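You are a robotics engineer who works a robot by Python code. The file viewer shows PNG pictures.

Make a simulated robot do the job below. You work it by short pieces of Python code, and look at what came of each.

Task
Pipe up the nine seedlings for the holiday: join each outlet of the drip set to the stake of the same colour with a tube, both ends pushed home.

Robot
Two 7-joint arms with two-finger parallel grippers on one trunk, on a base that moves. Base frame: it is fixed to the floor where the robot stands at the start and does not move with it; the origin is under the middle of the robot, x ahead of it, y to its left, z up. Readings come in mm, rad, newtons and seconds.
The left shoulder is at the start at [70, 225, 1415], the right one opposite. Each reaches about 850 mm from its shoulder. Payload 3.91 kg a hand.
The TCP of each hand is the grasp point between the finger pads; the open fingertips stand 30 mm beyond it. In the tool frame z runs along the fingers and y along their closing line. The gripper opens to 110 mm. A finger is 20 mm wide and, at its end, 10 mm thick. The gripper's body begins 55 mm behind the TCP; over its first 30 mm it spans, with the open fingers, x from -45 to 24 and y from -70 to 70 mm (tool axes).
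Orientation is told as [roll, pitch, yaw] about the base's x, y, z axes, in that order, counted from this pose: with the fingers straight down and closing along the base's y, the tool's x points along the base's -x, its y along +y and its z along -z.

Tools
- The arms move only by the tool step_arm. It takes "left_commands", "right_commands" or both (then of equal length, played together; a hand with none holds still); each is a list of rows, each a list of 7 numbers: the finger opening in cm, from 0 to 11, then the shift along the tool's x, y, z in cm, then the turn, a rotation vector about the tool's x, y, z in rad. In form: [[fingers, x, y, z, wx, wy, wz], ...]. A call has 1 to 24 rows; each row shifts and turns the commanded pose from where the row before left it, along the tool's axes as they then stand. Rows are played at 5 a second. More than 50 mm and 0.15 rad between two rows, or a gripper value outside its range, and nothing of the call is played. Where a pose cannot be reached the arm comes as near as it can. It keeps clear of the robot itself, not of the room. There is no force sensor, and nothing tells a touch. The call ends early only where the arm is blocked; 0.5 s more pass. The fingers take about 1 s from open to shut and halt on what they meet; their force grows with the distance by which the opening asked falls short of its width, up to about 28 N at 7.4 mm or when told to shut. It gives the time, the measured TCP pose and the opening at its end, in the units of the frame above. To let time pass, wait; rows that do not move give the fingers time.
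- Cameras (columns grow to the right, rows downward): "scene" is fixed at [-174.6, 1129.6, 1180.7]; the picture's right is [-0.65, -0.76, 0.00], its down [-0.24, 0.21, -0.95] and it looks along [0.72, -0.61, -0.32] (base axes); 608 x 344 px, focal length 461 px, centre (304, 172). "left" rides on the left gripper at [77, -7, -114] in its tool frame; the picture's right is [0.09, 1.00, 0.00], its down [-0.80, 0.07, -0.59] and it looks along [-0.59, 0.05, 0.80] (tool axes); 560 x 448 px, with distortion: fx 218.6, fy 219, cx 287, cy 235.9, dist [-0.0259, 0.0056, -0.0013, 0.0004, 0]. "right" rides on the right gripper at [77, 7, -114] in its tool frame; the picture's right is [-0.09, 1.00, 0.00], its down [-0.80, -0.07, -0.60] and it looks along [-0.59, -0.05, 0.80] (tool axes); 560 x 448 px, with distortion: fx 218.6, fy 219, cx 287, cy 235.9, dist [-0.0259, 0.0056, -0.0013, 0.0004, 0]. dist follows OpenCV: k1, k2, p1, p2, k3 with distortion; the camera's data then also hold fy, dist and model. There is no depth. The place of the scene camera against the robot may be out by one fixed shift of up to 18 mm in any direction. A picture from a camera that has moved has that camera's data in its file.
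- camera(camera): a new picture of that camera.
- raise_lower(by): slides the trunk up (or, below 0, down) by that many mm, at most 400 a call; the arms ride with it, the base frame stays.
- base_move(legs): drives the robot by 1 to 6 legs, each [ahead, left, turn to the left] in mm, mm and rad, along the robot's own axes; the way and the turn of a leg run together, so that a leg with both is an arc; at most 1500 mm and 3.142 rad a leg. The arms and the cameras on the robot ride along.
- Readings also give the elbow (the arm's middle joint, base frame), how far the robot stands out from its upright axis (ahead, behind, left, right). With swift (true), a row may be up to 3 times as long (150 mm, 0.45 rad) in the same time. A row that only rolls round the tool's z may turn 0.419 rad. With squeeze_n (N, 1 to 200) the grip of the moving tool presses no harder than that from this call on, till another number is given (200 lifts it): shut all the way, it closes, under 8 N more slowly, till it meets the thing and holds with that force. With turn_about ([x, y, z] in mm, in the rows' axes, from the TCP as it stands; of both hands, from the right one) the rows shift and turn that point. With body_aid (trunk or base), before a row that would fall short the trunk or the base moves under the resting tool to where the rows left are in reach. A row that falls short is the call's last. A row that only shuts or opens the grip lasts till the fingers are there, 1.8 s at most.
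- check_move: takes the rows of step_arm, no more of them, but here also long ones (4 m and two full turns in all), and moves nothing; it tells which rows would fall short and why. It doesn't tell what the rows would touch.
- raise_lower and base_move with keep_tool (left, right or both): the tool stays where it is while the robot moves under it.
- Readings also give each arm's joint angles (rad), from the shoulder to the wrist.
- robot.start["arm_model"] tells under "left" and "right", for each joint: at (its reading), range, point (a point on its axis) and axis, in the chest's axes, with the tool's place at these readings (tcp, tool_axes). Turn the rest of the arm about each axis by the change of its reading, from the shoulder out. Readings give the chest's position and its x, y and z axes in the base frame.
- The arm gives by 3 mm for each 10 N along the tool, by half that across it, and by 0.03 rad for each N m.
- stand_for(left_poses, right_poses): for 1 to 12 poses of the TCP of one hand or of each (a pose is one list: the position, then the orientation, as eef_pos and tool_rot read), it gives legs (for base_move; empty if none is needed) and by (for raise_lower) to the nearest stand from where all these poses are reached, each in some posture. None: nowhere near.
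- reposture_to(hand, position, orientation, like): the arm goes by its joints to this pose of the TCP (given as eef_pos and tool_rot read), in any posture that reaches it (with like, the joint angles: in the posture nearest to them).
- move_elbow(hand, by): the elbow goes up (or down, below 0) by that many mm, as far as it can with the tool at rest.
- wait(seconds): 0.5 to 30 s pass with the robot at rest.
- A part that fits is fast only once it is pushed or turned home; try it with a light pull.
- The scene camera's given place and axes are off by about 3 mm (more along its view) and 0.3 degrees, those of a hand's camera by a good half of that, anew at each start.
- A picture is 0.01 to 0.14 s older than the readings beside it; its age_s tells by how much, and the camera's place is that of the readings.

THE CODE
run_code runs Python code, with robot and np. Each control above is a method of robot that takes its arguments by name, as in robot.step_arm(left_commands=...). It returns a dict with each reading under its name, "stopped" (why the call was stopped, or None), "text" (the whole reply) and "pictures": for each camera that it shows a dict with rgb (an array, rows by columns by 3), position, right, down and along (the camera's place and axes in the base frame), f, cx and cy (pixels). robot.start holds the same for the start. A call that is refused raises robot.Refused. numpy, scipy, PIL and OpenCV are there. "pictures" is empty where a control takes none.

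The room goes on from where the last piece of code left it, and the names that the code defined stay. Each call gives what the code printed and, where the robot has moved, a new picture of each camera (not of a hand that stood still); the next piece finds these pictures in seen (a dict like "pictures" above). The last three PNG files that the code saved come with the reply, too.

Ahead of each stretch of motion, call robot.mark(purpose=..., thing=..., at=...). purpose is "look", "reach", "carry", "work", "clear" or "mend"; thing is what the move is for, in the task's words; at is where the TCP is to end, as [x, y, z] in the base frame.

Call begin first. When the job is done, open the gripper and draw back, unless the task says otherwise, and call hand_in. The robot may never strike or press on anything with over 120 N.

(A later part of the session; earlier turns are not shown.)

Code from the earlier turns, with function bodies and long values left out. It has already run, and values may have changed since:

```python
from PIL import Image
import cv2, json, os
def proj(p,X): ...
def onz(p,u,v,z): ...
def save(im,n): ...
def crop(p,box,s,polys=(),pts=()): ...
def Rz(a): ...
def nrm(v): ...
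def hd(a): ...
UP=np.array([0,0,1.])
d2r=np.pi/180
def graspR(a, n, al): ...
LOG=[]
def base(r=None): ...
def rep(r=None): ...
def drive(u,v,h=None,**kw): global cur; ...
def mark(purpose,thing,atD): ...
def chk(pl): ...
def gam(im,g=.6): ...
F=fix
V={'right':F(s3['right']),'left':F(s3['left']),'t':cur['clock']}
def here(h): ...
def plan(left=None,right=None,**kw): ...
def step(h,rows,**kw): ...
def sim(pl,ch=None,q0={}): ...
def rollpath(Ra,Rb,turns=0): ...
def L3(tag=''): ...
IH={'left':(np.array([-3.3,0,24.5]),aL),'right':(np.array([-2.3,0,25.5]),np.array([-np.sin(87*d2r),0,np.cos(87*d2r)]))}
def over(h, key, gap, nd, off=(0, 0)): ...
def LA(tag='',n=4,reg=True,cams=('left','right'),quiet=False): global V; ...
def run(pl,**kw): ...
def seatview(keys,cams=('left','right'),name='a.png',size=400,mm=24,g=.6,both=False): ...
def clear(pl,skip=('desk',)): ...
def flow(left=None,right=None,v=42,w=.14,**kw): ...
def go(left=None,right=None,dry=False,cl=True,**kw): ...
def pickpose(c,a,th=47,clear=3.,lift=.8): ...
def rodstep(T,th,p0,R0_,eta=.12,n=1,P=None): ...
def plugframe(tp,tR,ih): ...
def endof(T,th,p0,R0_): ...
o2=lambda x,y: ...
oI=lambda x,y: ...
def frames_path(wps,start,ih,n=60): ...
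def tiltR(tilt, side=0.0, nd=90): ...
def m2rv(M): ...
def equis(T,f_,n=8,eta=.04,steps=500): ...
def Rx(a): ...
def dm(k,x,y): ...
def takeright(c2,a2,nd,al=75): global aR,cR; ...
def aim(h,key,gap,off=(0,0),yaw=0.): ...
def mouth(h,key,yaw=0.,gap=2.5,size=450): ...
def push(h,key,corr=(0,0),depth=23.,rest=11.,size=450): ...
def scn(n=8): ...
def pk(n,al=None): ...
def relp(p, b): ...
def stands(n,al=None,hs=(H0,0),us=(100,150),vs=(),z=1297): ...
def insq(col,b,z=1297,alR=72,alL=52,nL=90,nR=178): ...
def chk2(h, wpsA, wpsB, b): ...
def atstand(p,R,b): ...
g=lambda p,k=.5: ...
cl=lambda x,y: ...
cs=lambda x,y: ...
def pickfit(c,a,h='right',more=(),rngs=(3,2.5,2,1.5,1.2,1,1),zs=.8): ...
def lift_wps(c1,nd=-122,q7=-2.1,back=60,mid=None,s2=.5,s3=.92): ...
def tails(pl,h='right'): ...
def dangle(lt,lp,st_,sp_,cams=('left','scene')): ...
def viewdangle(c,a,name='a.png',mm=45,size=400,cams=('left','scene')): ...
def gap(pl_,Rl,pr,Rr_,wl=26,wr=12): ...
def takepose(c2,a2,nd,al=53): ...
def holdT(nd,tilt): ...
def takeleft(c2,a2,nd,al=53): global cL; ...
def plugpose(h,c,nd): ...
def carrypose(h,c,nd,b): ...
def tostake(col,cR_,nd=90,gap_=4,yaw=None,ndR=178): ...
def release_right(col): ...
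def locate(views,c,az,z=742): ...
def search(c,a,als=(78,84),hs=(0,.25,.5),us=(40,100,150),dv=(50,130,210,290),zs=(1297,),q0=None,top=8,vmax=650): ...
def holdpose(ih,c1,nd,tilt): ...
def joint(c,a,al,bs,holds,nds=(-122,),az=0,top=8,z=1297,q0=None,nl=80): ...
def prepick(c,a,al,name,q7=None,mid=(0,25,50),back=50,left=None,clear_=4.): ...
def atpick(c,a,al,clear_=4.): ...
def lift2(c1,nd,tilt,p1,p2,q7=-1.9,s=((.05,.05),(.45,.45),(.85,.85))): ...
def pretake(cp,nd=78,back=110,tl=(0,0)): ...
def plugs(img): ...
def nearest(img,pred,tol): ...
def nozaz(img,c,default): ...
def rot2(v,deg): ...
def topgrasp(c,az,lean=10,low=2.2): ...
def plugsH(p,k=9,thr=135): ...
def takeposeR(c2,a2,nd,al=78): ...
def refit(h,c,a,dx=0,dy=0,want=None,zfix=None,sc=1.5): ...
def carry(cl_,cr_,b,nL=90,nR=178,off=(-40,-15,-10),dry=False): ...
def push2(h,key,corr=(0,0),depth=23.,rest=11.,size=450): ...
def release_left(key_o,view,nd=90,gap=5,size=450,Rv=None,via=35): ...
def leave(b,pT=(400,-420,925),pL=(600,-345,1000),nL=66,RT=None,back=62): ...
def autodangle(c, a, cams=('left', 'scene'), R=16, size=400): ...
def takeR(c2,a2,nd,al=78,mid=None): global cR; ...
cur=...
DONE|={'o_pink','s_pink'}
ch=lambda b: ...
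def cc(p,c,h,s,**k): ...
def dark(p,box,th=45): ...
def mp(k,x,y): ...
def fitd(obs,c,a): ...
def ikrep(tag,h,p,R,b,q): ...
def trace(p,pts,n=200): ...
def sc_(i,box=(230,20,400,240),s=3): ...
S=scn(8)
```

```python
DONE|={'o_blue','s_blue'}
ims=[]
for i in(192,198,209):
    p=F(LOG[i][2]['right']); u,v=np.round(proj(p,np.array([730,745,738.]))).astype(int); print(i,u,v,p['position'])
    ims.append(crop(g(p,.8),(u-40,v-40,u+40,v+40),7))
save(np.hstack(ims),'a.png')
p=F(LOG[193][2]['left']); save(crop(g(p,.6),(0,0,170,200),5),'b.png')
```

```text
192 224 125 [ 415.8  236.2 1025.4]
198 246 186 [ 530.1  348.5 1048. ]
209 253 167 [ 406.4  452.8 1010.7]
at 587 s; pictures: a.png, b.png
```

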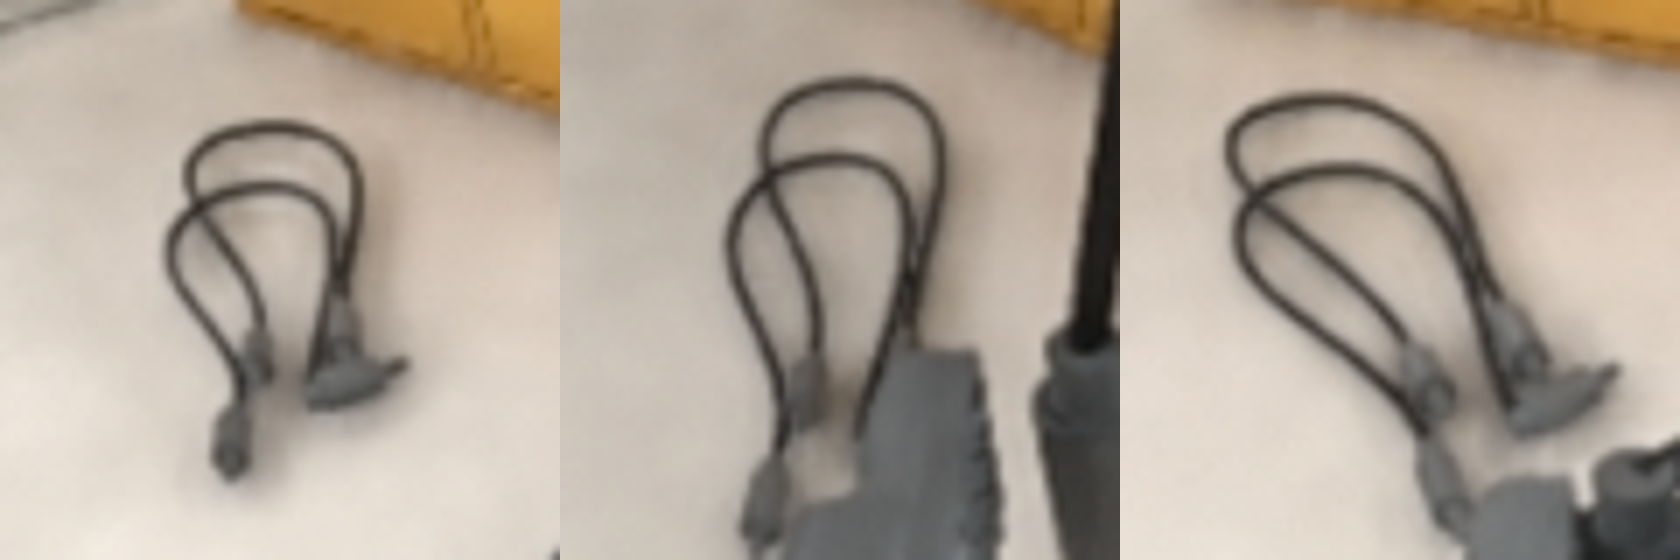

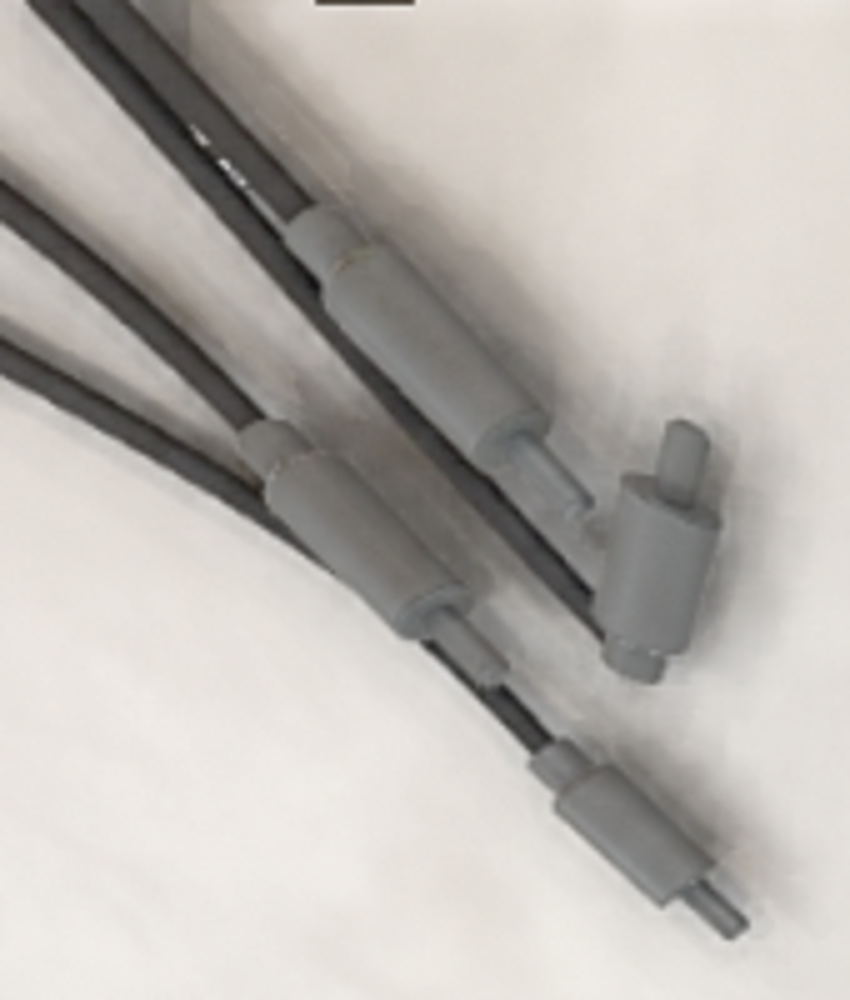

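```python
p=F(LOG[209][2]['right']); u,v=253,167
f=lambda x,y,z=738:onz(p,u-40+(x-1120)/7-.43,v-40+y/7-.43,z)
Gp=[(1430,435),(1380,385),(1310,330),(1260,285),(1240,240),(1255,200),(1295,173),(1345,167),(1395,182),(1440,220),(1470,275),(1495,350),(1515,410)]
Hp=[(1408,345),(1370,305),(1310,250),(1262,205),(1232,165),(1238,128),(1275,103),(1325,97),(1385,112),(1432,150),(1462,205),(1480,265),(1497,302)]
GL=np.array([f(*q) for q in Gp]); HL=np.array([f(*q) for q in Hp]); print(np.round(GL[:,:2]).tolist()); print(np.round(HL[:,:2]).tolist())
p2=F(LOG[193][2]['left'])
for nm,A,B in[('G straight',(585,790),(690,890)),('G kinked',(645,640),(670,500)),('H left',(300,475),(435,610)),('H right',(355,275),(515,435))]:
    a_,b_=[onz(p2,x/5-.4,y/5-.4,741) for x,y in(A,B)]; print(nm,(a_+b_)/2,'az %.0f'%np.degrees(np.arctan2(*(b_-a_)[[1,0]])))
```

```text
[[669.0, 694.0], [682.0, 721.0], [696.0, 758.0], [710.0, 788.0], [728.0, 811.0], [750.0, 822.0], [769.0, 820.0], [779.0, 805.0], [777.0, 782.0], [763.0, 754.0], [740.0, 727.0], [710.0, 698.0], [688.0, 677.0]]
[[702.0, 724.0], [714.0, 748.0], [732.0, 785.0], [748.0, 818.0], [766.0, 845.0], [787.0, 860.0], [807.0, 858.0], [817.0, 842.0], [816.0, 814.0], [800.0, 782.0], [774.0, 752.0], [746.0, 727.0], [731.0, 711.0]]
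G straight [647.5 673.  741. ] az -133
G kinked [692.9 663.6 741. ] az -17
H left [686.  705.8 741. ] az -135
H right [713.4 689.5 741. ] az -129
at 587 s; pictures: none, as the robot has not moved
```

```python
X=np.array([748,820,739.]); res=[]
for i,(tag,rr,o) in enumerate(LOG):
    for k,p in o.items():
        if k=='scene' or rr['clock']<300: continue
        d=X-p['position']
        if d@np.array(p['along'])<50: continue
        u,v=proj(p,X)
        if 5<u<555 and 5<v<245: res.append((np.linalg.norm(d),i,k,tag,round(rr['clock']),u,v))
res.sort(); ims=[]
for r in res[:8]: print(r)
for r in res[:8]:
    p=F(LOG[r[1]][2][r[2]]); u,v=int(r[5]),int(r[6]); ims.append(crop(g(p,.6),(u-25,v-25,u+25,v+25),8))
save(np.vstack([np.hstack(ims[:4]),np.hstack(ims[4:8])]),'a.png')
```

```text
(np.float64(570.7914692958495), 209, 'right', 'carryE', 569, np.float64(232.627385714376), np.float64(155.10127788959272))
(np.float64(602.7040655584118), 199, 'right', 'gotR', 549, np.float64(237.0820891330062), np.float64(171.74626084033002))
(np.float64(604.3474019750053), 169, 'right', 'gripD', 484, np.float64(206.21921476152514), np.float64(187.6537297119604))
(np.float64(605.4293410717758), 168, 'right', 'atg', 484, np.float64(205.20013610823298), np.float64(187.3340328330414))
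(np.float64(605.552609367487), 198, 'right', 'atg', 548, np.float64(235.80533656984363), np.float64(171.0326902831609))
(np.float64(634.1391432158217), 127, 'right', 'gripF', 363, np.float64(225.9700808163661), np.float64(162.00368339508134))
(np.float64(634.6483868275498), 126, 'right', 'atF', 362, np.float64(225.41988396051124), np.float64(160.3814503630105))
(np.float64(678.3162207201049), 134, 'right', 'carryF', 385, np.float64(143.33469841860034), np.float64(168.2616930499442))
at 587 s; pictures: a.png
```

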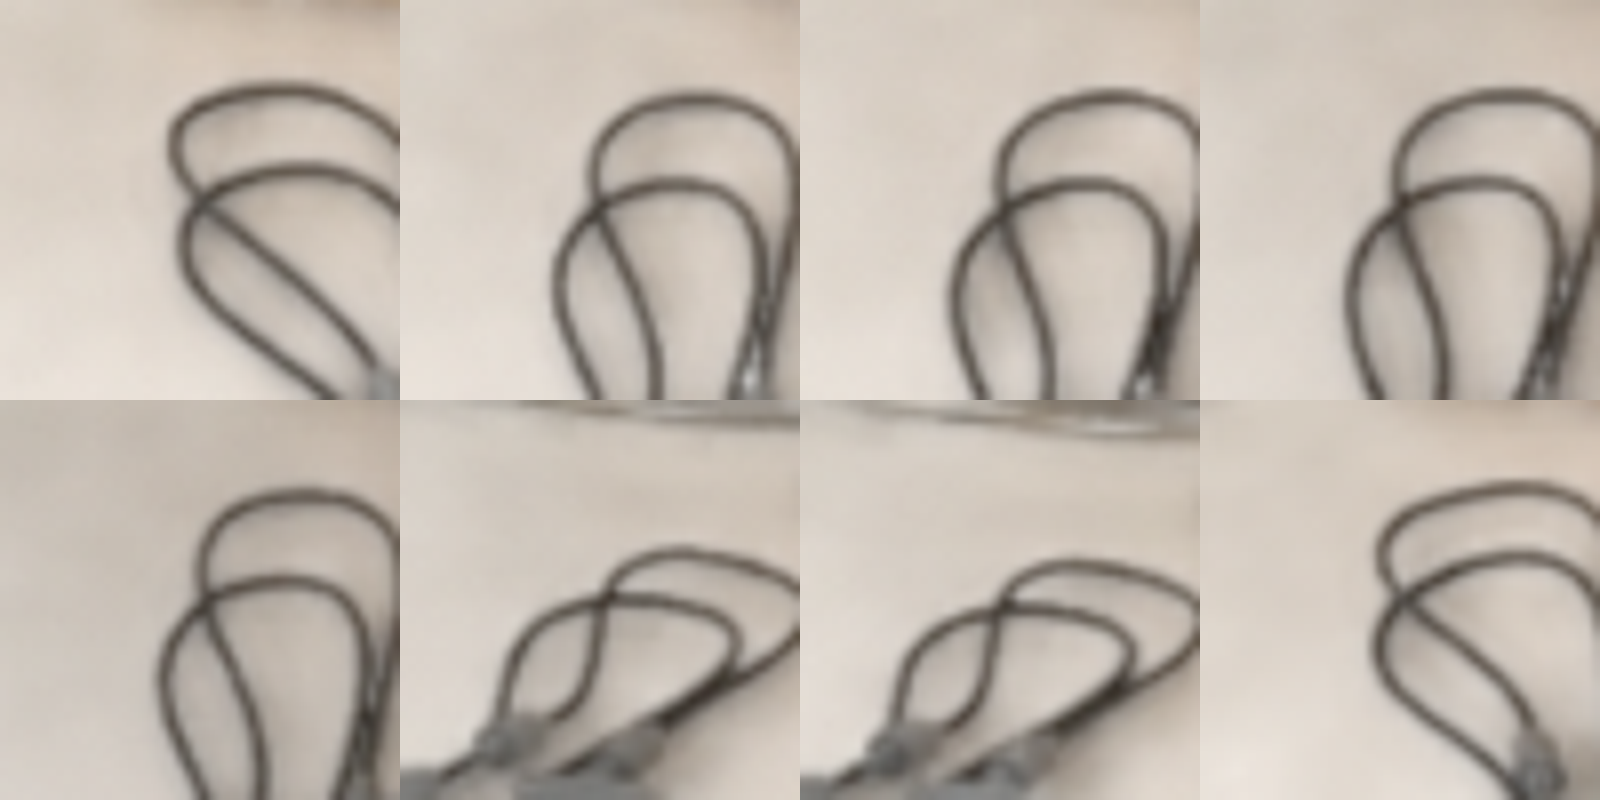

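```python
cG=np.array([647.5,673,741.5]); aG=nrm(hd(-133*d2r)+UP*.05)
RT=graspR(-UP,hd(-160*d2r),72*d2r); pT=np.array([348,-451,915.])
for bG in[(135,510,0),(150,520,0),(140,520,0.1)]:
    print(bG); q=cur['right_joint angles']
    p1,R1=atstand(pT,RT,bG); q=ikrep('transit','right',p1,R1,bG,q)
    Rv=graspR(aG*[1,1,0],UP,138*d2r); q=ikrep('look','right',(625,650,815),Rv,bG,q)
    p_,R,ih=pickpose(cG,aG,85,clear=4); q=ikrep('pre','right',p_-R[:,2]*50,R,bG,q); q=ikrep('pick','right',p_,R,bG,q)
    pl1,Rl1=atstand((605,-265,1000),graspR(-UP,hd(66*d2r),52*d2r),bG); ikrep('left','left',pl1,Rl1,bG,cur['left_joint angles']); print(pl1, gap(pl1,Rl1,p_-R[:,2]*50,R))
```

```text
(135, 510, 0)
transit  right e0.000 m0.38 [0.35, 1.07, -1.71, 2.14, 0.73, -0.12, -2.59] [ 260.   31. 1146.]
look     right e0.000 m0.62 [0.62, 0.22, -1.4, 1.32, -0.12, -0.53, -2.27] [ 382.  239. 1059.]
pre      right e0.242 m0.02 [0.74, -0.38, -0.73, 0.57, -0.6, -1.16, -2.6] [ 402.  409. 1107.]
pick     right e0.293 m0.02 [0.7, -0.38, -0.78, 0.48, -0.44, -1.02, -2.72] [ 394.  409. 1099.]
left     left e0.000 m0.43 [1.35, 1.08, -1.65, 1.54, -0.86, 0.72, -2.57] [ 361.  990. 1263.]
[ 633.8  711.1 1000. ] 7 L[24.0, -30.0, -58.0] R[32.0, -32.0, -235.0]
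(150, 520, 0)
transit  right e0.000 m0.38 [0.35, 1.07, -1.71, 2.14, 0.73, -0.12, -2.59] [ 275.   41. 1146.]
look     right e0.000 m0.67 [0.6, 0.27, -1.41, 1.39, -0.09, -0.55, -2.28] [ 391.  234. 1057.]
pre      right e0.174 m0.02 [0.71, -0.38, -0.69, 0.6, -0.62, -1.24, -2.6] [ 412.  418. 1101.]
pick     right e0.217 m0.02 [0.68, -0.38, -0.75, 0.5, -0.46, -1.09, -2.72] [ 405.  419. 1095.]
left     left e0.000 m0.43 [1.35, 1.08, -1.65, 1.54, -0.86, 0.72, -2.57] [ 376. 1000. 1263.]
[ 648.8  721.1 1000. ] 14 L[10.0, 29.0, 0.0] R[-0.0, -45.0, -190.0]
(140, 520, 0.1)
transit  right e0.000 m0.38 [0.35, 1.07, -1.71, 2.14, 0.73, -0.12, -2.59] [ 312.   55. 1146.]
look     right e0.000 m0.77 [0.6, 0.37, -1.39, 1.44, -0.07, -0.56, -2.23] [ 406.  230. 1063.]
pre      right e0.046 m0.02 [0.77, -0.38, -0.52, 0.48, -0.52, -1.34, -2.73] [ 425.  444. 1114.]
pick     right e0.103 m0.02 [0.74, -0.38, -0.58, 0.39, -0.36, -1.17, -2.85] [ 419.  444. 1108.]
left     left e0.000 m0.43 [1.35, 1.08, -1.65, 1.54, -0.86, 0.72, -2.57] [ 317. 1020. 1263.]
[ 616.3  769.9 1000. ] 25 L[10.0, -13.0, 30.0] R[-0.0, -45.0, -190.0]
at 587 s; pictures: none, as the robot has not moved
```

```python
bG=(142,500,0)
pl1,Rl1=atstand((605,-265,1000),graspR(-UP,hd(66*d2r),52*d2r),bG); q=ikrep('transit','left',pl1,Rl1,bG,cur['left_joint angles'])
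p_,R,ih=pickpose(cG,aG,70,clear=4); print(p_,ih)
f,ro=rollpath(Rl1,R); print('roll',ro)
for s in(.3,.6,.8): q=ikrep('s%.1f'%s,'left',pl1+(p_-R[:,2]*50-pl1)*s,f(s),bG,q)
q=ikrep('pre','left',p_-R[:,2]*50,R,bG,q); q=ikrep('pick','left',p_,R,bG,q)
sv=IH['left']; IH['left']=ih
ph,Rh=plugpose('left',(640,590,1075),88); f,ro=rollpath(R,Rh); print('roll',ro)
for s in(.2,.4,.6,.8,1): q=ikrep('l%.1f'%s,'left',p_+(ph-p_)*s,f(s),bG,q); print('   tube dir',np.round(-f(s)@ih[1],2).tolist())
for col,b in(('orange',(61,-200,-.381)),('teal',(61,-170,-.381))):
    for nd in(90,100,110):
        ps,Rs=over('left','s_'+col,-22,nd); x=ikrep(col+str(nd),'left',ps,Rs,b,q); clear(({}, {'left':([ps],[Rs])}))
IH['left']=sv
```

```text
transit  left e0.000 m0.43 [1.35, 1.08, -1.65, 1.54, -0.86, 0.72, -2.57] [ 368.  980. 1263.]
[655.9 682.  767.3] (array([-2.8, -0. , 28.4]), array([-1. , -0. ,  0.3]))
roll -2.531849617241167
s0.3     left e0.000 m0.44 [1.29, 0.91, -1.62, 1.38, -1.03, 0.57, -1.93] [ 405.  949. 1244.]
s0.6     left e0.000 m0.29 [1.23, 0.72, -1.6, 1.17, -1.17, 0.41, -1.28] [ 438.  907. 1220.]
s0.8     left e0.000 m0.22 [1.19, 0.57, -1.59, 0.98, -1.25, 0.3, -0.85] [ 458.  869. 1202.]
pre      left e0.000 m0.16 [1.15, 0.38, -1.6, 0.71, -1.3, 0.21, -0.45] [ 474.  818. 1183.]
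pick     left e0.000 m0.25 [1.08, 0.29, -1.65, 0.57, -1.22, 0.24, -0.48] [ 472.  790. 1160.]
roll 2.5811913021026296
l0.2     left e0.000 m0.28 [1.14, 0.54, -1.58, 0.95, -1.19, 0.35, -0.86] [ 456.  860. 1186.]
   tube dir [0.93, 0.36, -0.07]
l0.4     left e0.000 m0.36 [1.18, 0.71, -1.55, 1.2, -1.11, 0.5, -1.25] [ 436.  904. 1209.]
   tube dir [0.99, 0.01, 0.16]
l0.6     left e0.000 m0.48 [1.21, 0.85, -1.52, 1.38, -0.99, 0.65, -1.63] [ 413.  937. 1226.]
   tube dir [0.83, -0.19, 0.52]
l0.8     left e0.000 m0.65 [1.22, 0.97, -1.48, 1.54, -0.81, 0.77, -1.98] [ 388.  961. 1237.]
   tube dir [0.48, -0.18, 0.86]
l1.0     left e0.000 m0.72 [1.19, 1.07, -1.42, 1.67, -0.57, 0.85, -2.28] [ 364.  978. 1243.]
   tube dir [-0.0, 0.0, 1.0]
orange90 left e0.000 m0.61 [0.66, 0.71, -1.41, 1.33, -0.07, 0.48, -2.39] [ 417.   93. 1111.]
left clearance {'books': '24@0', 'pots': '-19@0'}
orange100 left e0.000 m0.65 [0.57, 0.73, -1.38, 1.44, 0.09, 0.29, -2.35] [ 401.  106. 1103.]
left clearance {'books': '28@0', 'pots': '-19@0'}
orange110 left e0.000 m0.66 [0.49, 0.72, -1.37, 1.51, 0.24, 0.11, -2.34] [ 386.  110. 1092.]
left clearance {'books': '43@0', 'pots': '-19@0'}
teal90   left e0.000 m0.61 [0.81, 0.46, -1.39, 0.88, -0.19, 0.67, -2.39] [ 442.   45. 1111.]
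left clearance {'books': '8@0', 'pots': '-19@0', 'lowbook': '44@0'}
teal100  left e0.000 m0.67 [0.7, 0.53, -1.32, 1.07, -0.06, 0.44, -2.33] [ 426.   71. 1098.]
left clearance {'books': '8@0', 'pots': '-19@0', 'lowbook': '58@0'}
teal110  left e0.000 m0.71 [0.62, 0.55, -1.3, 1.19, 0.08, 0.23, -2.29] [ 411.   83. 1087.]
left clearance {'books': '20@0', 'pots': '-19@0'}
at 587 s; pictures: none, as the robot has not moved
```

```python
bG=(148,492,0); bv=base()[1]
ok=leave(bG,pT=(348,bv-200,915),pL=(605,bv-5,1000),nL=66,RT=RT)
if ok:
    LA('left_tray',n=3,quiet=True); seatview(['o_blue','s_blue'],both=True)
    save(np.hstack([np.array(Image.fromarray(gam(V[k]['rgb'],.7)[0:300,140:500]).resize((900,750),Image.BICUBIC)) for k in('left','right')]),'c.png')
    mark('reach','plug of the next tube',pickpose(cG,aG,70,clear=4)[0])
    drive(*bG); rep(); L3('atG')
```

```text
left clearance {'pots': '61@0'}
right clearance {'pots': '23@0'}
rows 9 | every row is in reach
left [ 647.2  690.5 1002.1] z [-0.02 -0.79 -0.62] w 32.3 q [1.321, 1.084, -1.595, 1.566, -0.876, 0.691, -2.566] el [ 368.6  971.8 1261.7]
right [484.3 412.1 913.7] z [ 0.7   0.64 -0.31] w 25.4 q [0.377, 1.114, -1.73, 2.142, 0.724, -0.091, -2.567] el [ 275.6    6.5 1157. ]
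base [150.461, 492.633, 0.005] chest z 1296.9 stopped None t 594.7
at 595 s; pictures: scene, right, left, a.png, c.png
```

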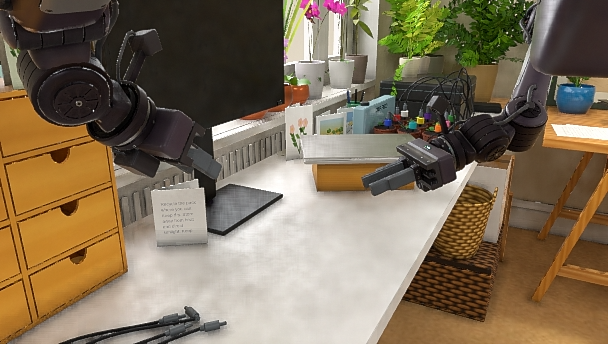

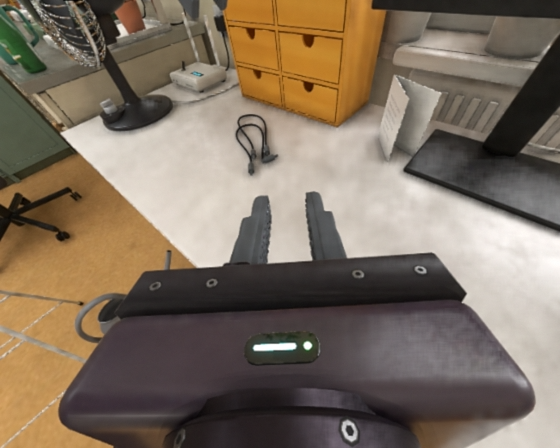

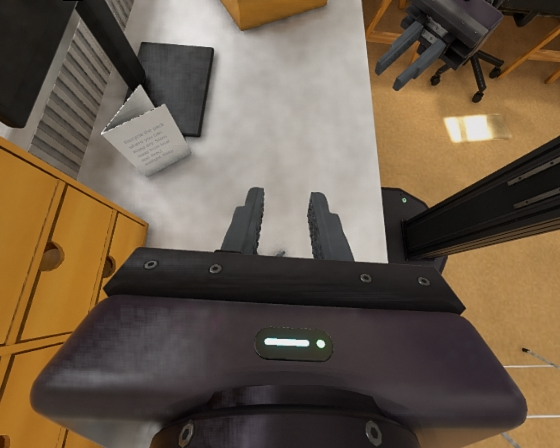

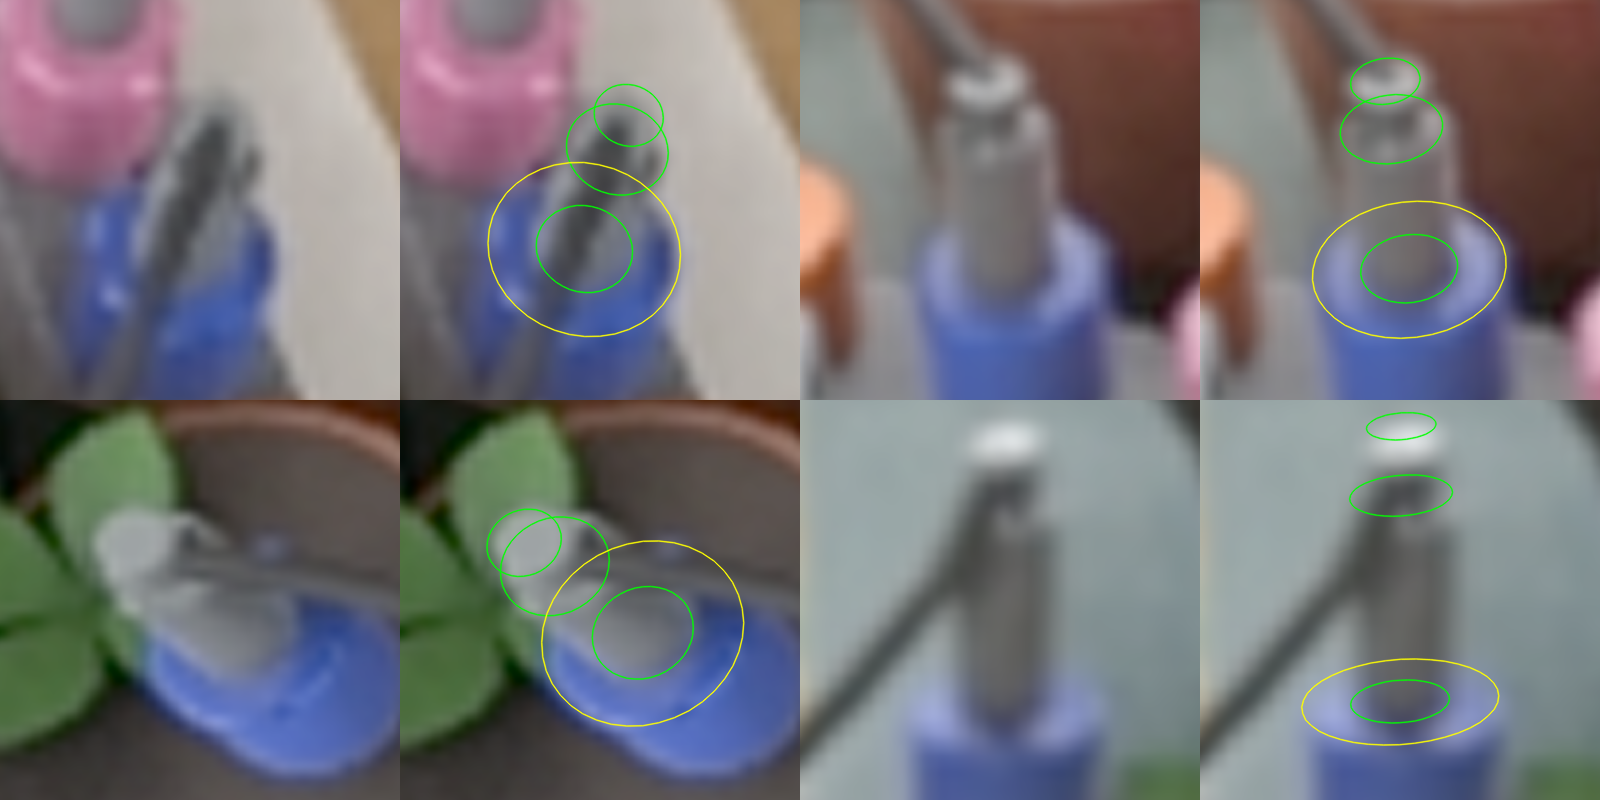

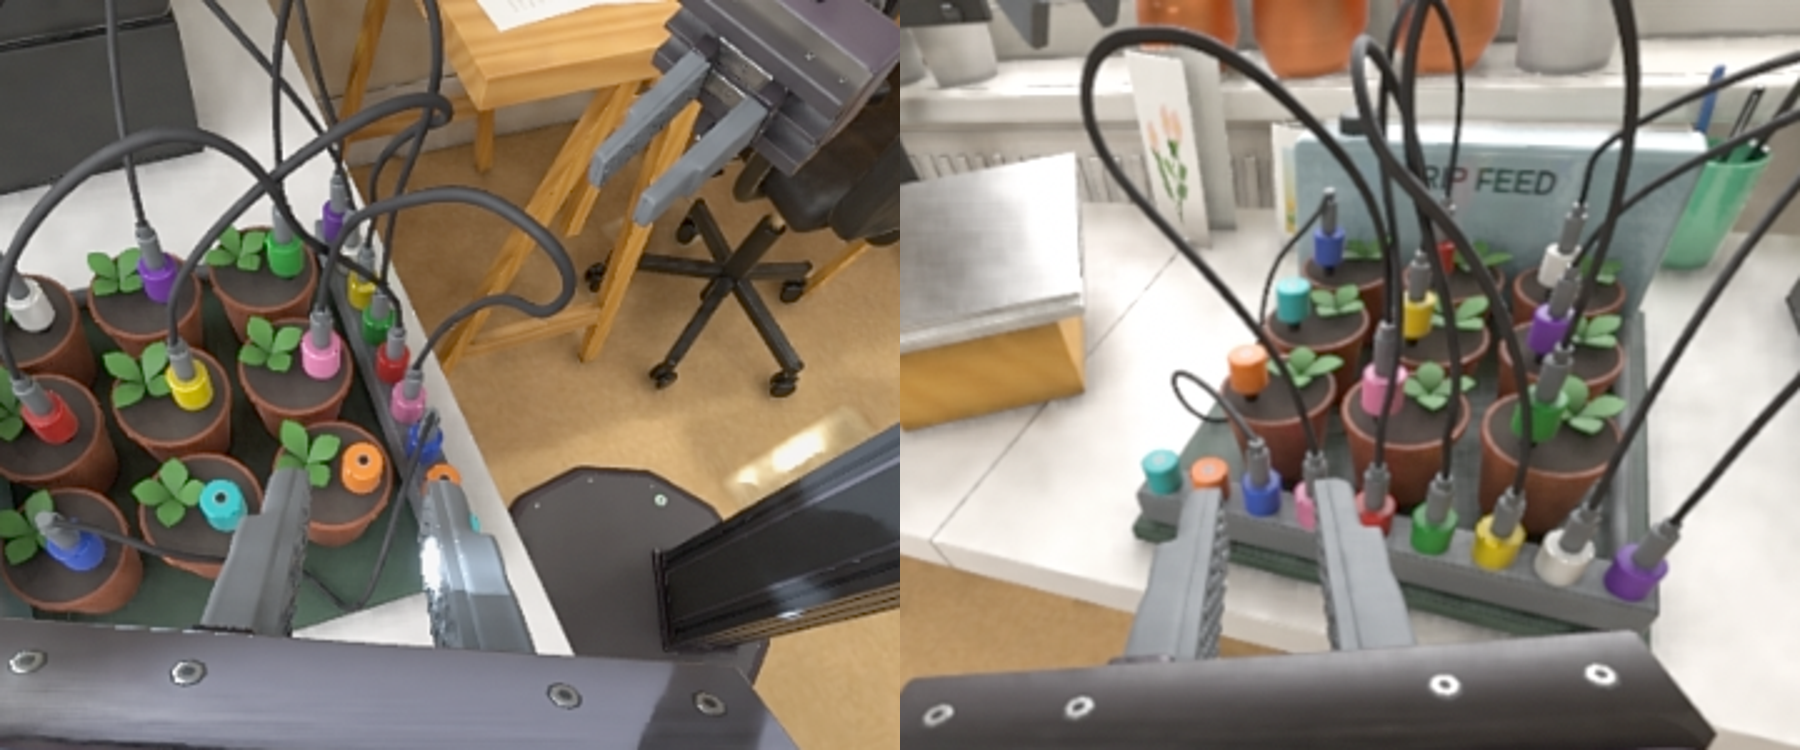

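```python
p_,R,ih=pickpose(cG,aG,70,clear=4); tp,tR=here('left'); f,ro=rollpath(tR,R); pre=p_-R[:,2]*50; print(pre)
p0=V['left']
def camat(p0,tp_,tR_):
    M=tR_@p0['tR'].T; q=dict(p0); q['position']=tp_+M@(np.array(p0['position'])-p0['tp'])
    for k in('right','down','along'): q[k]=M@np.array(p0[k])
    return q
X=np.array([748,820,739.])
for pos in[(672,715,860),(690,735,850),(705,745,850)]:
    for s in(.6,.7,.8,.9):
        q=camat(p0,np.array(pos,float),f(s)); print(pos,s,np.round(proj(q,X)),int(np.linalg.norm(q['position']-X)),np.round(proj(q,cG)))
```

```text
[667.6 694.5 814.3]
(672, 715, 860) 0.6 [16. 66.] 217 [266. 165.]
(672, 715, 860) 0.7 [ 32. -27.] 208 [273. 158.]
(672, 715, 860) 0.8 [  85. -117.] 202 [281. 156.]
(672, 715, 860) 0.9 [ 176. -174.] 200 [290. 158.]
(690, 735, 850) 0.6 [ 78. 101.] 205 [287. 178.]
(690, 735, 850) 0.7 [97. 36.] 197 [289. 177.]
(690, 735, 850) 0.8 [140. -23.] 191 [292. 178.]
(690, 735, 850) 0.9 [205. -59.] 190 [294. 182.]
(705, 745, 850) 0.6 [110. 123.] 206 [294. 187.]
(705, 745, 850) 0.7 [126.  70.] 199 [294. 187.]
(705, 745, 850) 0.8 [161.  23.] 194 [293. 189.]
(705, 745, 850) 0.9 [212.  -7.] 192 [292. 193.]
at 595 s; pictures: none, as the robot has not moved
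```

```python
mark('reach','plug of the next tube',p_)
ok=go([(1,np.array([688,728,852.]),f(.66),2.8)],None,v=30,w=.14)
LA('crossG',n=6,reg=False,cams=('left',)); p=V['left']; u,v=np.round(proj(p,X)).astype(int); print(u,v)
save(crop(g(p,.45),(max(u-50,0),max(v-50,0),max(u-50,0)+100,max(v-50,0)+100),10),'a.png')
```

```text
left clearance {'drawers': '66@15'}
rows 15 | every row is in reach
75 63
at 598 s; pictures: scene, left, a.png
```

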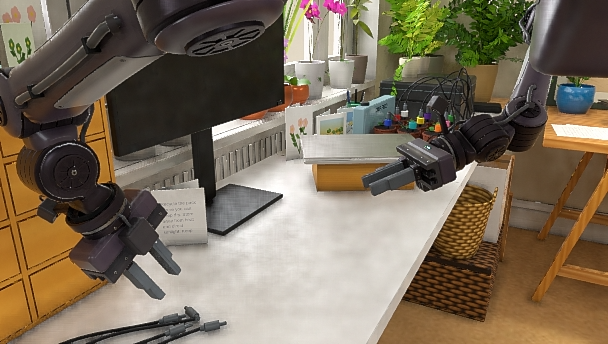

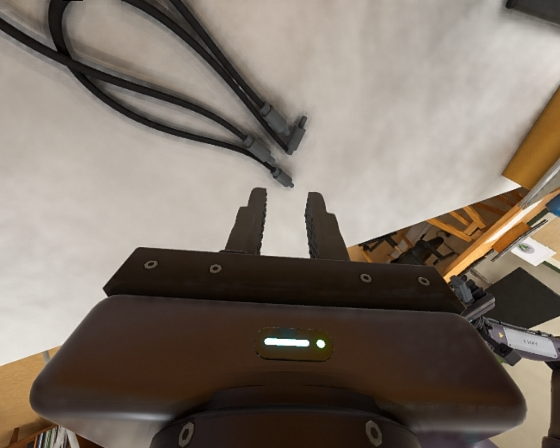

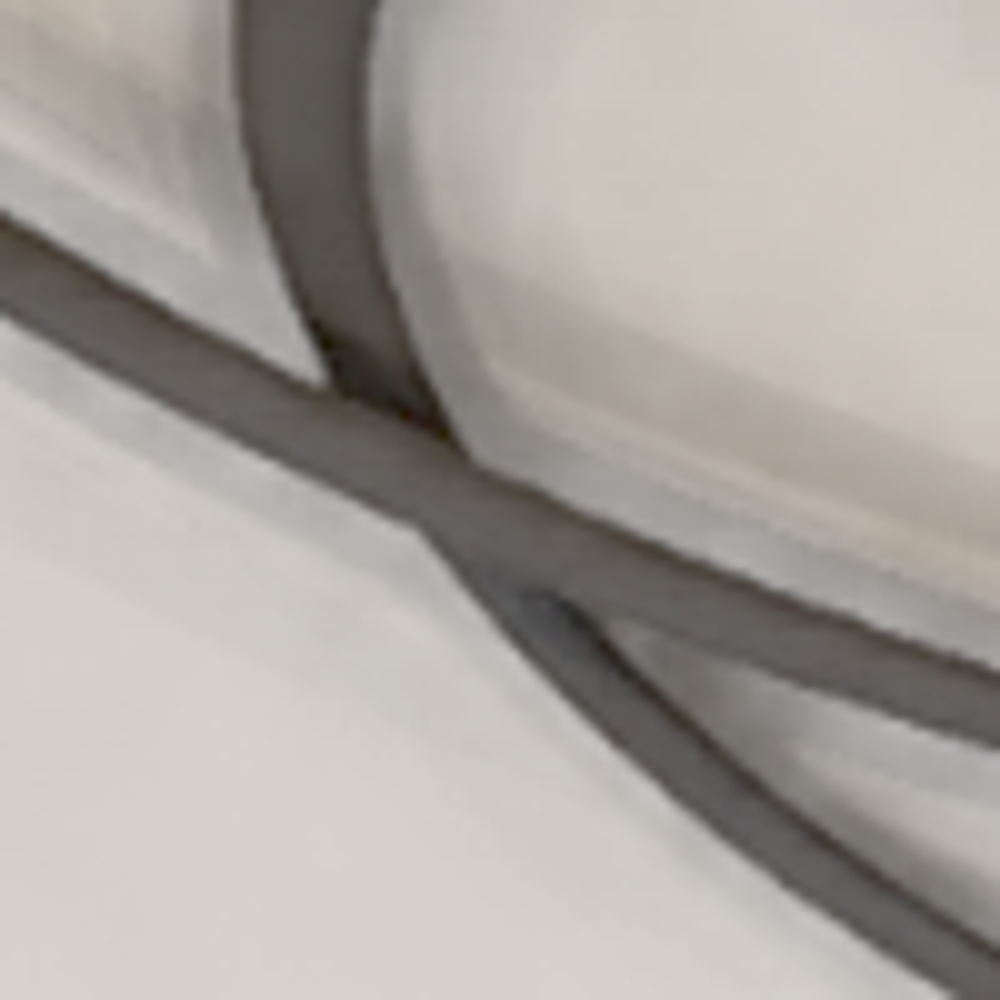

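```python
p=V['left']; oldX=p
def ridge(p,pts,w=7):
    im=p['rgb'].astype(np.float32).mean(2); P=trace(0,pts,40); T=np.gradient(P,axis=0); N=np.c_[-T[:,1],T[:,0]]/np.linalg.norm(T,axis=1)[:,None]; o=[]
    for q,n in zip(P,N):
        s=np.linspace(-w,w,41); Q=(q+s[:,None]*n).astype(np.float32); I=cv2.remap(im,Q[:,:1],Q[:,1:],cv2.INTER_LINEAR)[:,0]; wgt=np.clip((I.min()+I.max())/2-I,0,None); o.append(q+n*(wgt@s)/wgt.sum())
    return np.array(o)
Hq=ridge(p,[(92,72),(130,85),(165,97),(200,111),(225,123),(243,138)]); Gq=ridge(p,[(92,86),(115,106),(150,124),(185,135),(215,143),(238,151)],6)
HW=np.array([onz(p,*q,741) for q in Hq]); GW=np.array([onz(p,*q,738.5) for q in Gq])
for i in range(0,40,3): print(i,HW[i],'gap %.1f'%np.linalg.norm((GW-HW[i])[:,:2],axis=1).min(),'az %.0f'%np.degrees(np.arctan2(*(HW[max(i-2,0)]-HW[min(i+2,39)])[[1,0]])))
save(crop(g(p,.6),(40,0,330,200),4,[HW,GW]),'a.png')
```

```text
0 [743.6 813.5 741. ] gap 7.8 az 73
3 [742.  807.9 741. ] gap 10.2 az 73
6 [739.9 802.3 741. ] gap 14.0 az 69
9 [737.7 796.4 741. ] gap 16.8 az 71
12 [735.5 790.  741. ] gap 19.4 az 73
15 [733.5 783.1 741. ] gap 21.5 az 72
18 [730.8 776.1 741. ] gap 22.5 az 70
21 [728.3 768.6 741. ] gap 23.6 az 69
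24 [725.  760.9 741. ] gap 23.4 az 66
27 [721.3 752.9 741. ] gap 22.9 az 63
30 [716.7 744.6 741. ] gap 21.1 az 59
33 [711.2 736.1 741. ] gap 18.9 az 56
36 [704.8 727.5 741. ] gap 15.4 az 51
39 [697.5 717.8 741. ] gap 12.5 az 54
at 598 s; pictures: a.png
```

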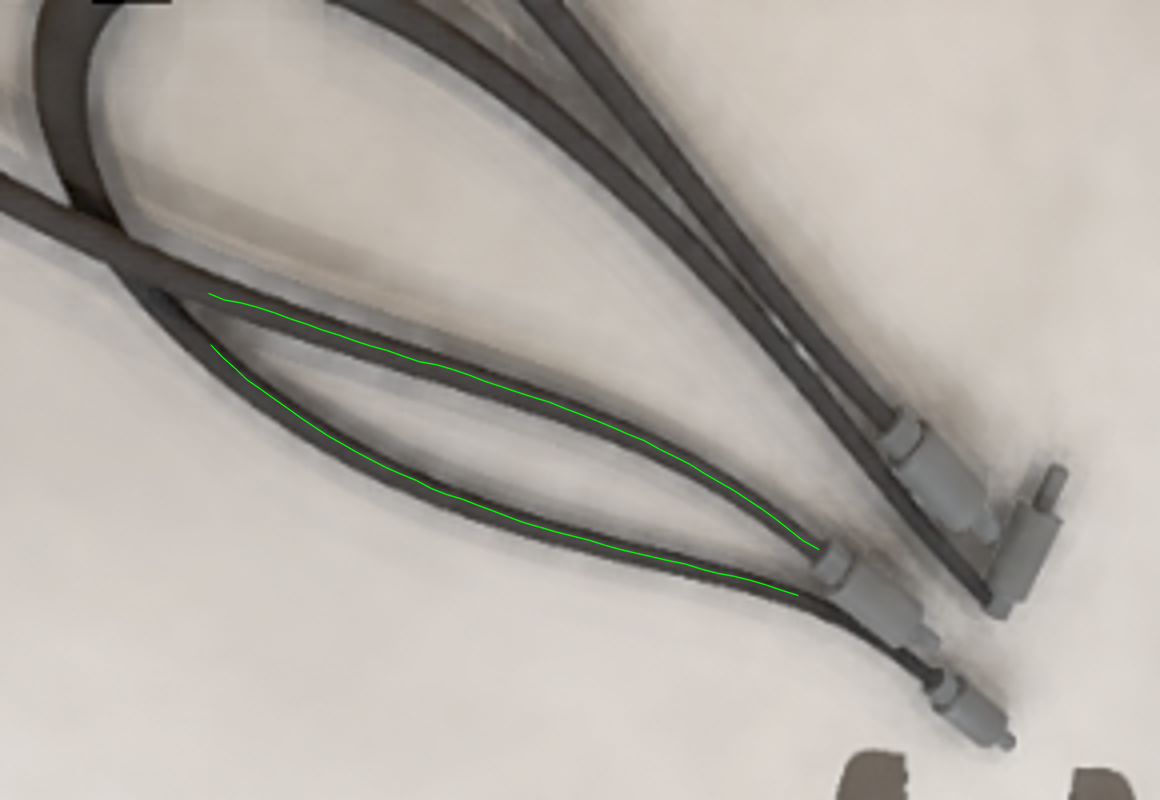

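```python
cH=np.array([729.,771.,741.]); azH=69; nrt=hd((azH-90)*d2r)
pg,Rg=topgrasp(cH+nrt*2,azH+180,4,low=3); print(pg,Rg[:,0])
ikrep('pinch','left',pg,Rg,base(),cur['left_joint angles'])
r=chk(plan(left=[(.7,pg+[0,0,35],Rg,1.7),(1,pg,Rg,1.7)]))
if 'every row' in r['text']:
    mark('reach','upper of the two loose tubes',pg)
    go([(1,pg+[0,0,28],Rg,1.7)],None,v=22,w=.14); LA('overH',n=3,reg=False,cams=('left',)); p=V['left']
    fp=[[pg+Rg@np.array([x,s*y,30]) for x,y in[(-10,8.5),(10,8.5),(10,18.5),(-10,18.5),(-10,8.5)]] for s in(-1,1)]
    save(crop(g(p,.6),(200,100,380,280),5,[HW,GW]+fp),'a.png')
```

```text
[730.2 768.7 768.6] [0.4 0.9 0.1]
pinch    left e0.000 m0.38 [1.07, 0.34, -1.51, 0.52, -1.09, -0.2, -0.23] [ 473.  798. 1162.]
rows 14 | every row is in reach
left clearance {'drawers': '64@0'}
rows 12 | every row is in reach
at 601 s; pictures: scene, left, a.png
```

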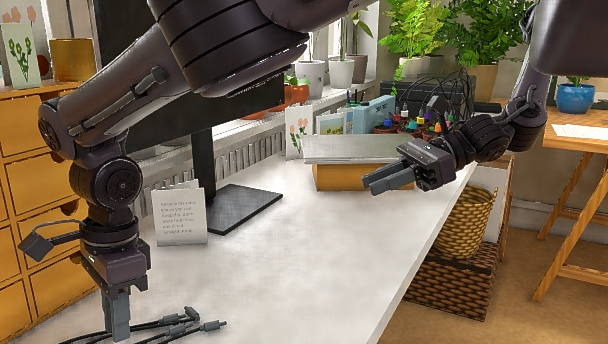

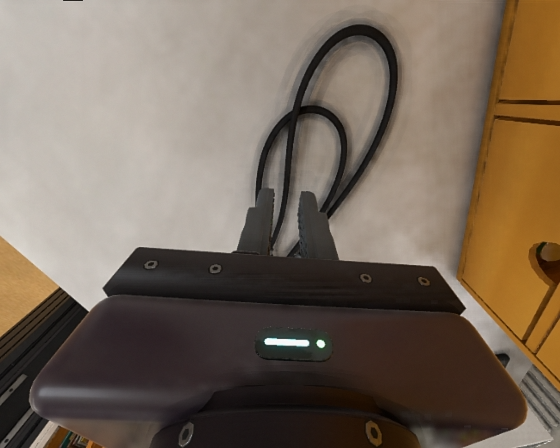

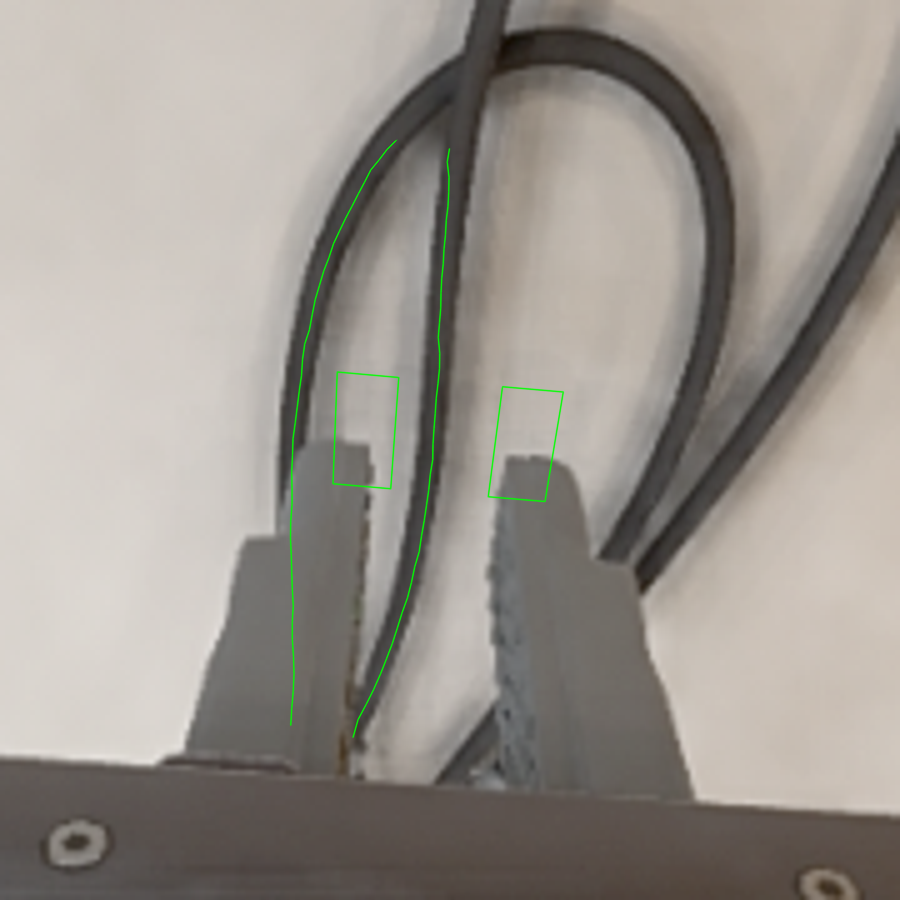

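```python
pg,Rg=topgrasp(cH+nrt*1.3,azH+180,4,low=2.6)
run(plan(left=[(1,pg,Rg,1.7)],v=14,w=.06)); tp,tR=here('left'); print(tp-pg)
s=tR.T@(-nrt*1.0)/10
step('left',[[0.2,*s,0,0,0]]); print('width',cur['left_gripper_width'])
L3('pinchH'); print(here('left')[0])
save(np.hstack([cc(V['left'],cH,60,5),cc(V['right'],cH,25,12)]),'a.png')
```

```text
[-0.  -0.3 -1.4]
width 4.4
[728.9 770.2 767.3]
at 604 s; pictures: scene, left, a.png
```

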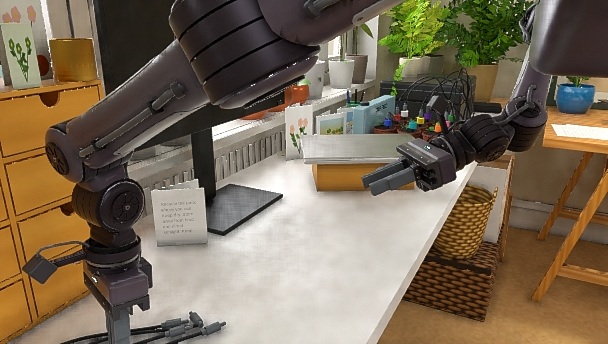

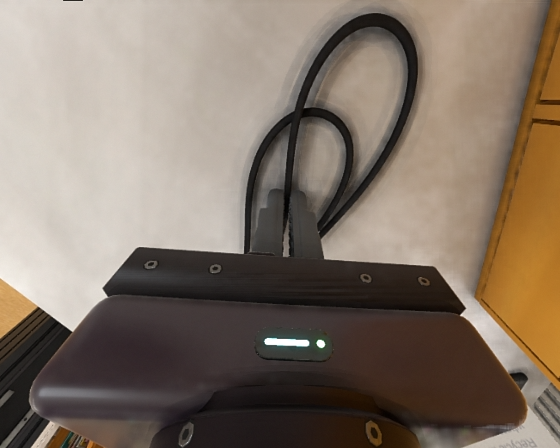

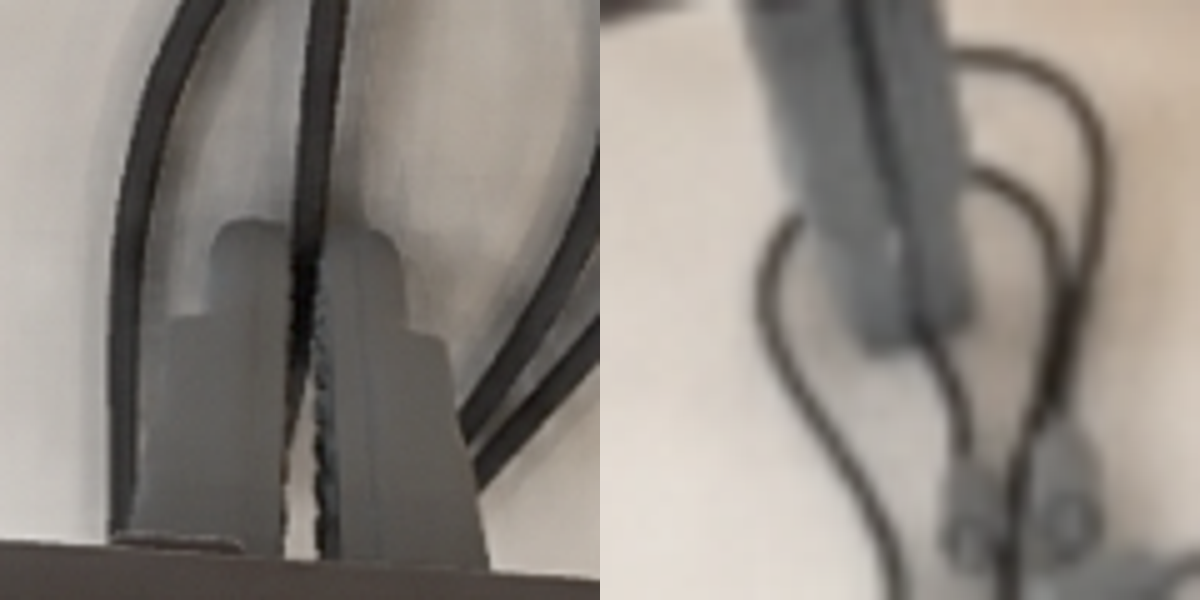

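```python
bv=base()[1]; tp,tR=here('left')
R0_=graspR(-UP,hd(88*d2r),76*d2r); Rho=R0_@Rz(-38*d2r); print('x',np.round(Rho[:,0],2).tolist(),'z',np.round(Rho[:,2],2).tolist())
f,ro=rollpath(tR,Rho); print(ro); pho=np.array([612,bv+50,1135.])
wL=[(.1,tp+[0,-2,45],tR,.2),(.35,np.array([722,745,900.]),f(.15),.2),(.68,np.array([695,675,1045.]),f(.55),.2),(1,pho,Rho,.2)]
pl,sw=flow(wL,None,v=28,w=.12); sim(pl); clear(pl); chk(pl)
```

```text
x [0.61, -0.21, 0.76] z [-0.03, -0.97, -0.24]
2.1295305635521116
left 0 e0.000 [ 1.06  0.34 -1.49  0.52 -1.09 -0.22 -0.25] [ 472.  798. 1160.]
left 4 e0.000 [ 1.16  0.54 -1.41  0.89 -1.29 -0.23 -0.18] [ 465.  853. 1196.]
left 8 e0.000 [ 1.21  0.74 -1.3   1.21 -1.34 -0.02 -0.5 ] [ 439.  905. 1223.]
left 12 e0.000 [ 1.23  0.84 -1.21  1.34 -1.34  0.25 -0.86] [ 421.  928. 1235.]
left 16 e0.000 [ 1.21  0.88 -1.13  1.46 -1.29  0.5  -1.18] [ 412.  936. 1237.]
left 20 e0.000 [ 1.03  0.98 -1.    1.74 -0.98  0.59 -1.36] [ 378.  956. 1216.]
left 24 e0.000 [ 0.88  0.99 -0.96  1.87 -0.73  0.64 -1.55] [ 363.  958. 1196.]
left clearance {}
rows 24 | every row is in reach
at 607 s; pictures: scene
```

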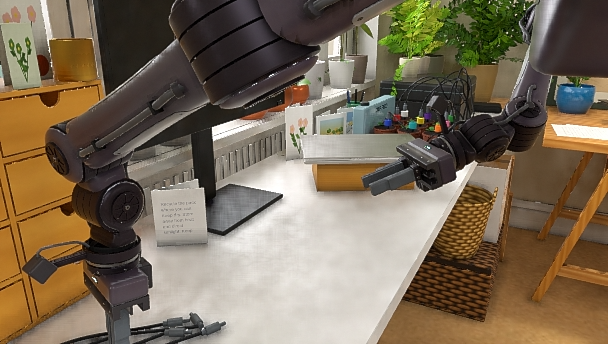

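```python
mark('carry','tube, lifted so its plugs hang free',pho)
ok=run(pl,**({'swift':True} if sw else {}))
L3('liftH'); print(cur['left_gripper_width'],cur['clock'])
save(crop(g(V['scene'],.6),(130,10,400,250),4),'a.png')
save(cc(V['right'],np.array([720,740,738.]),50,8,polys=[GL]),'b.png')
```

```text
off left [-4.   0.8 -0.9] 0.005
4.4 612.5
at 613 s; pictures: scene, left, a.png, b.png
```

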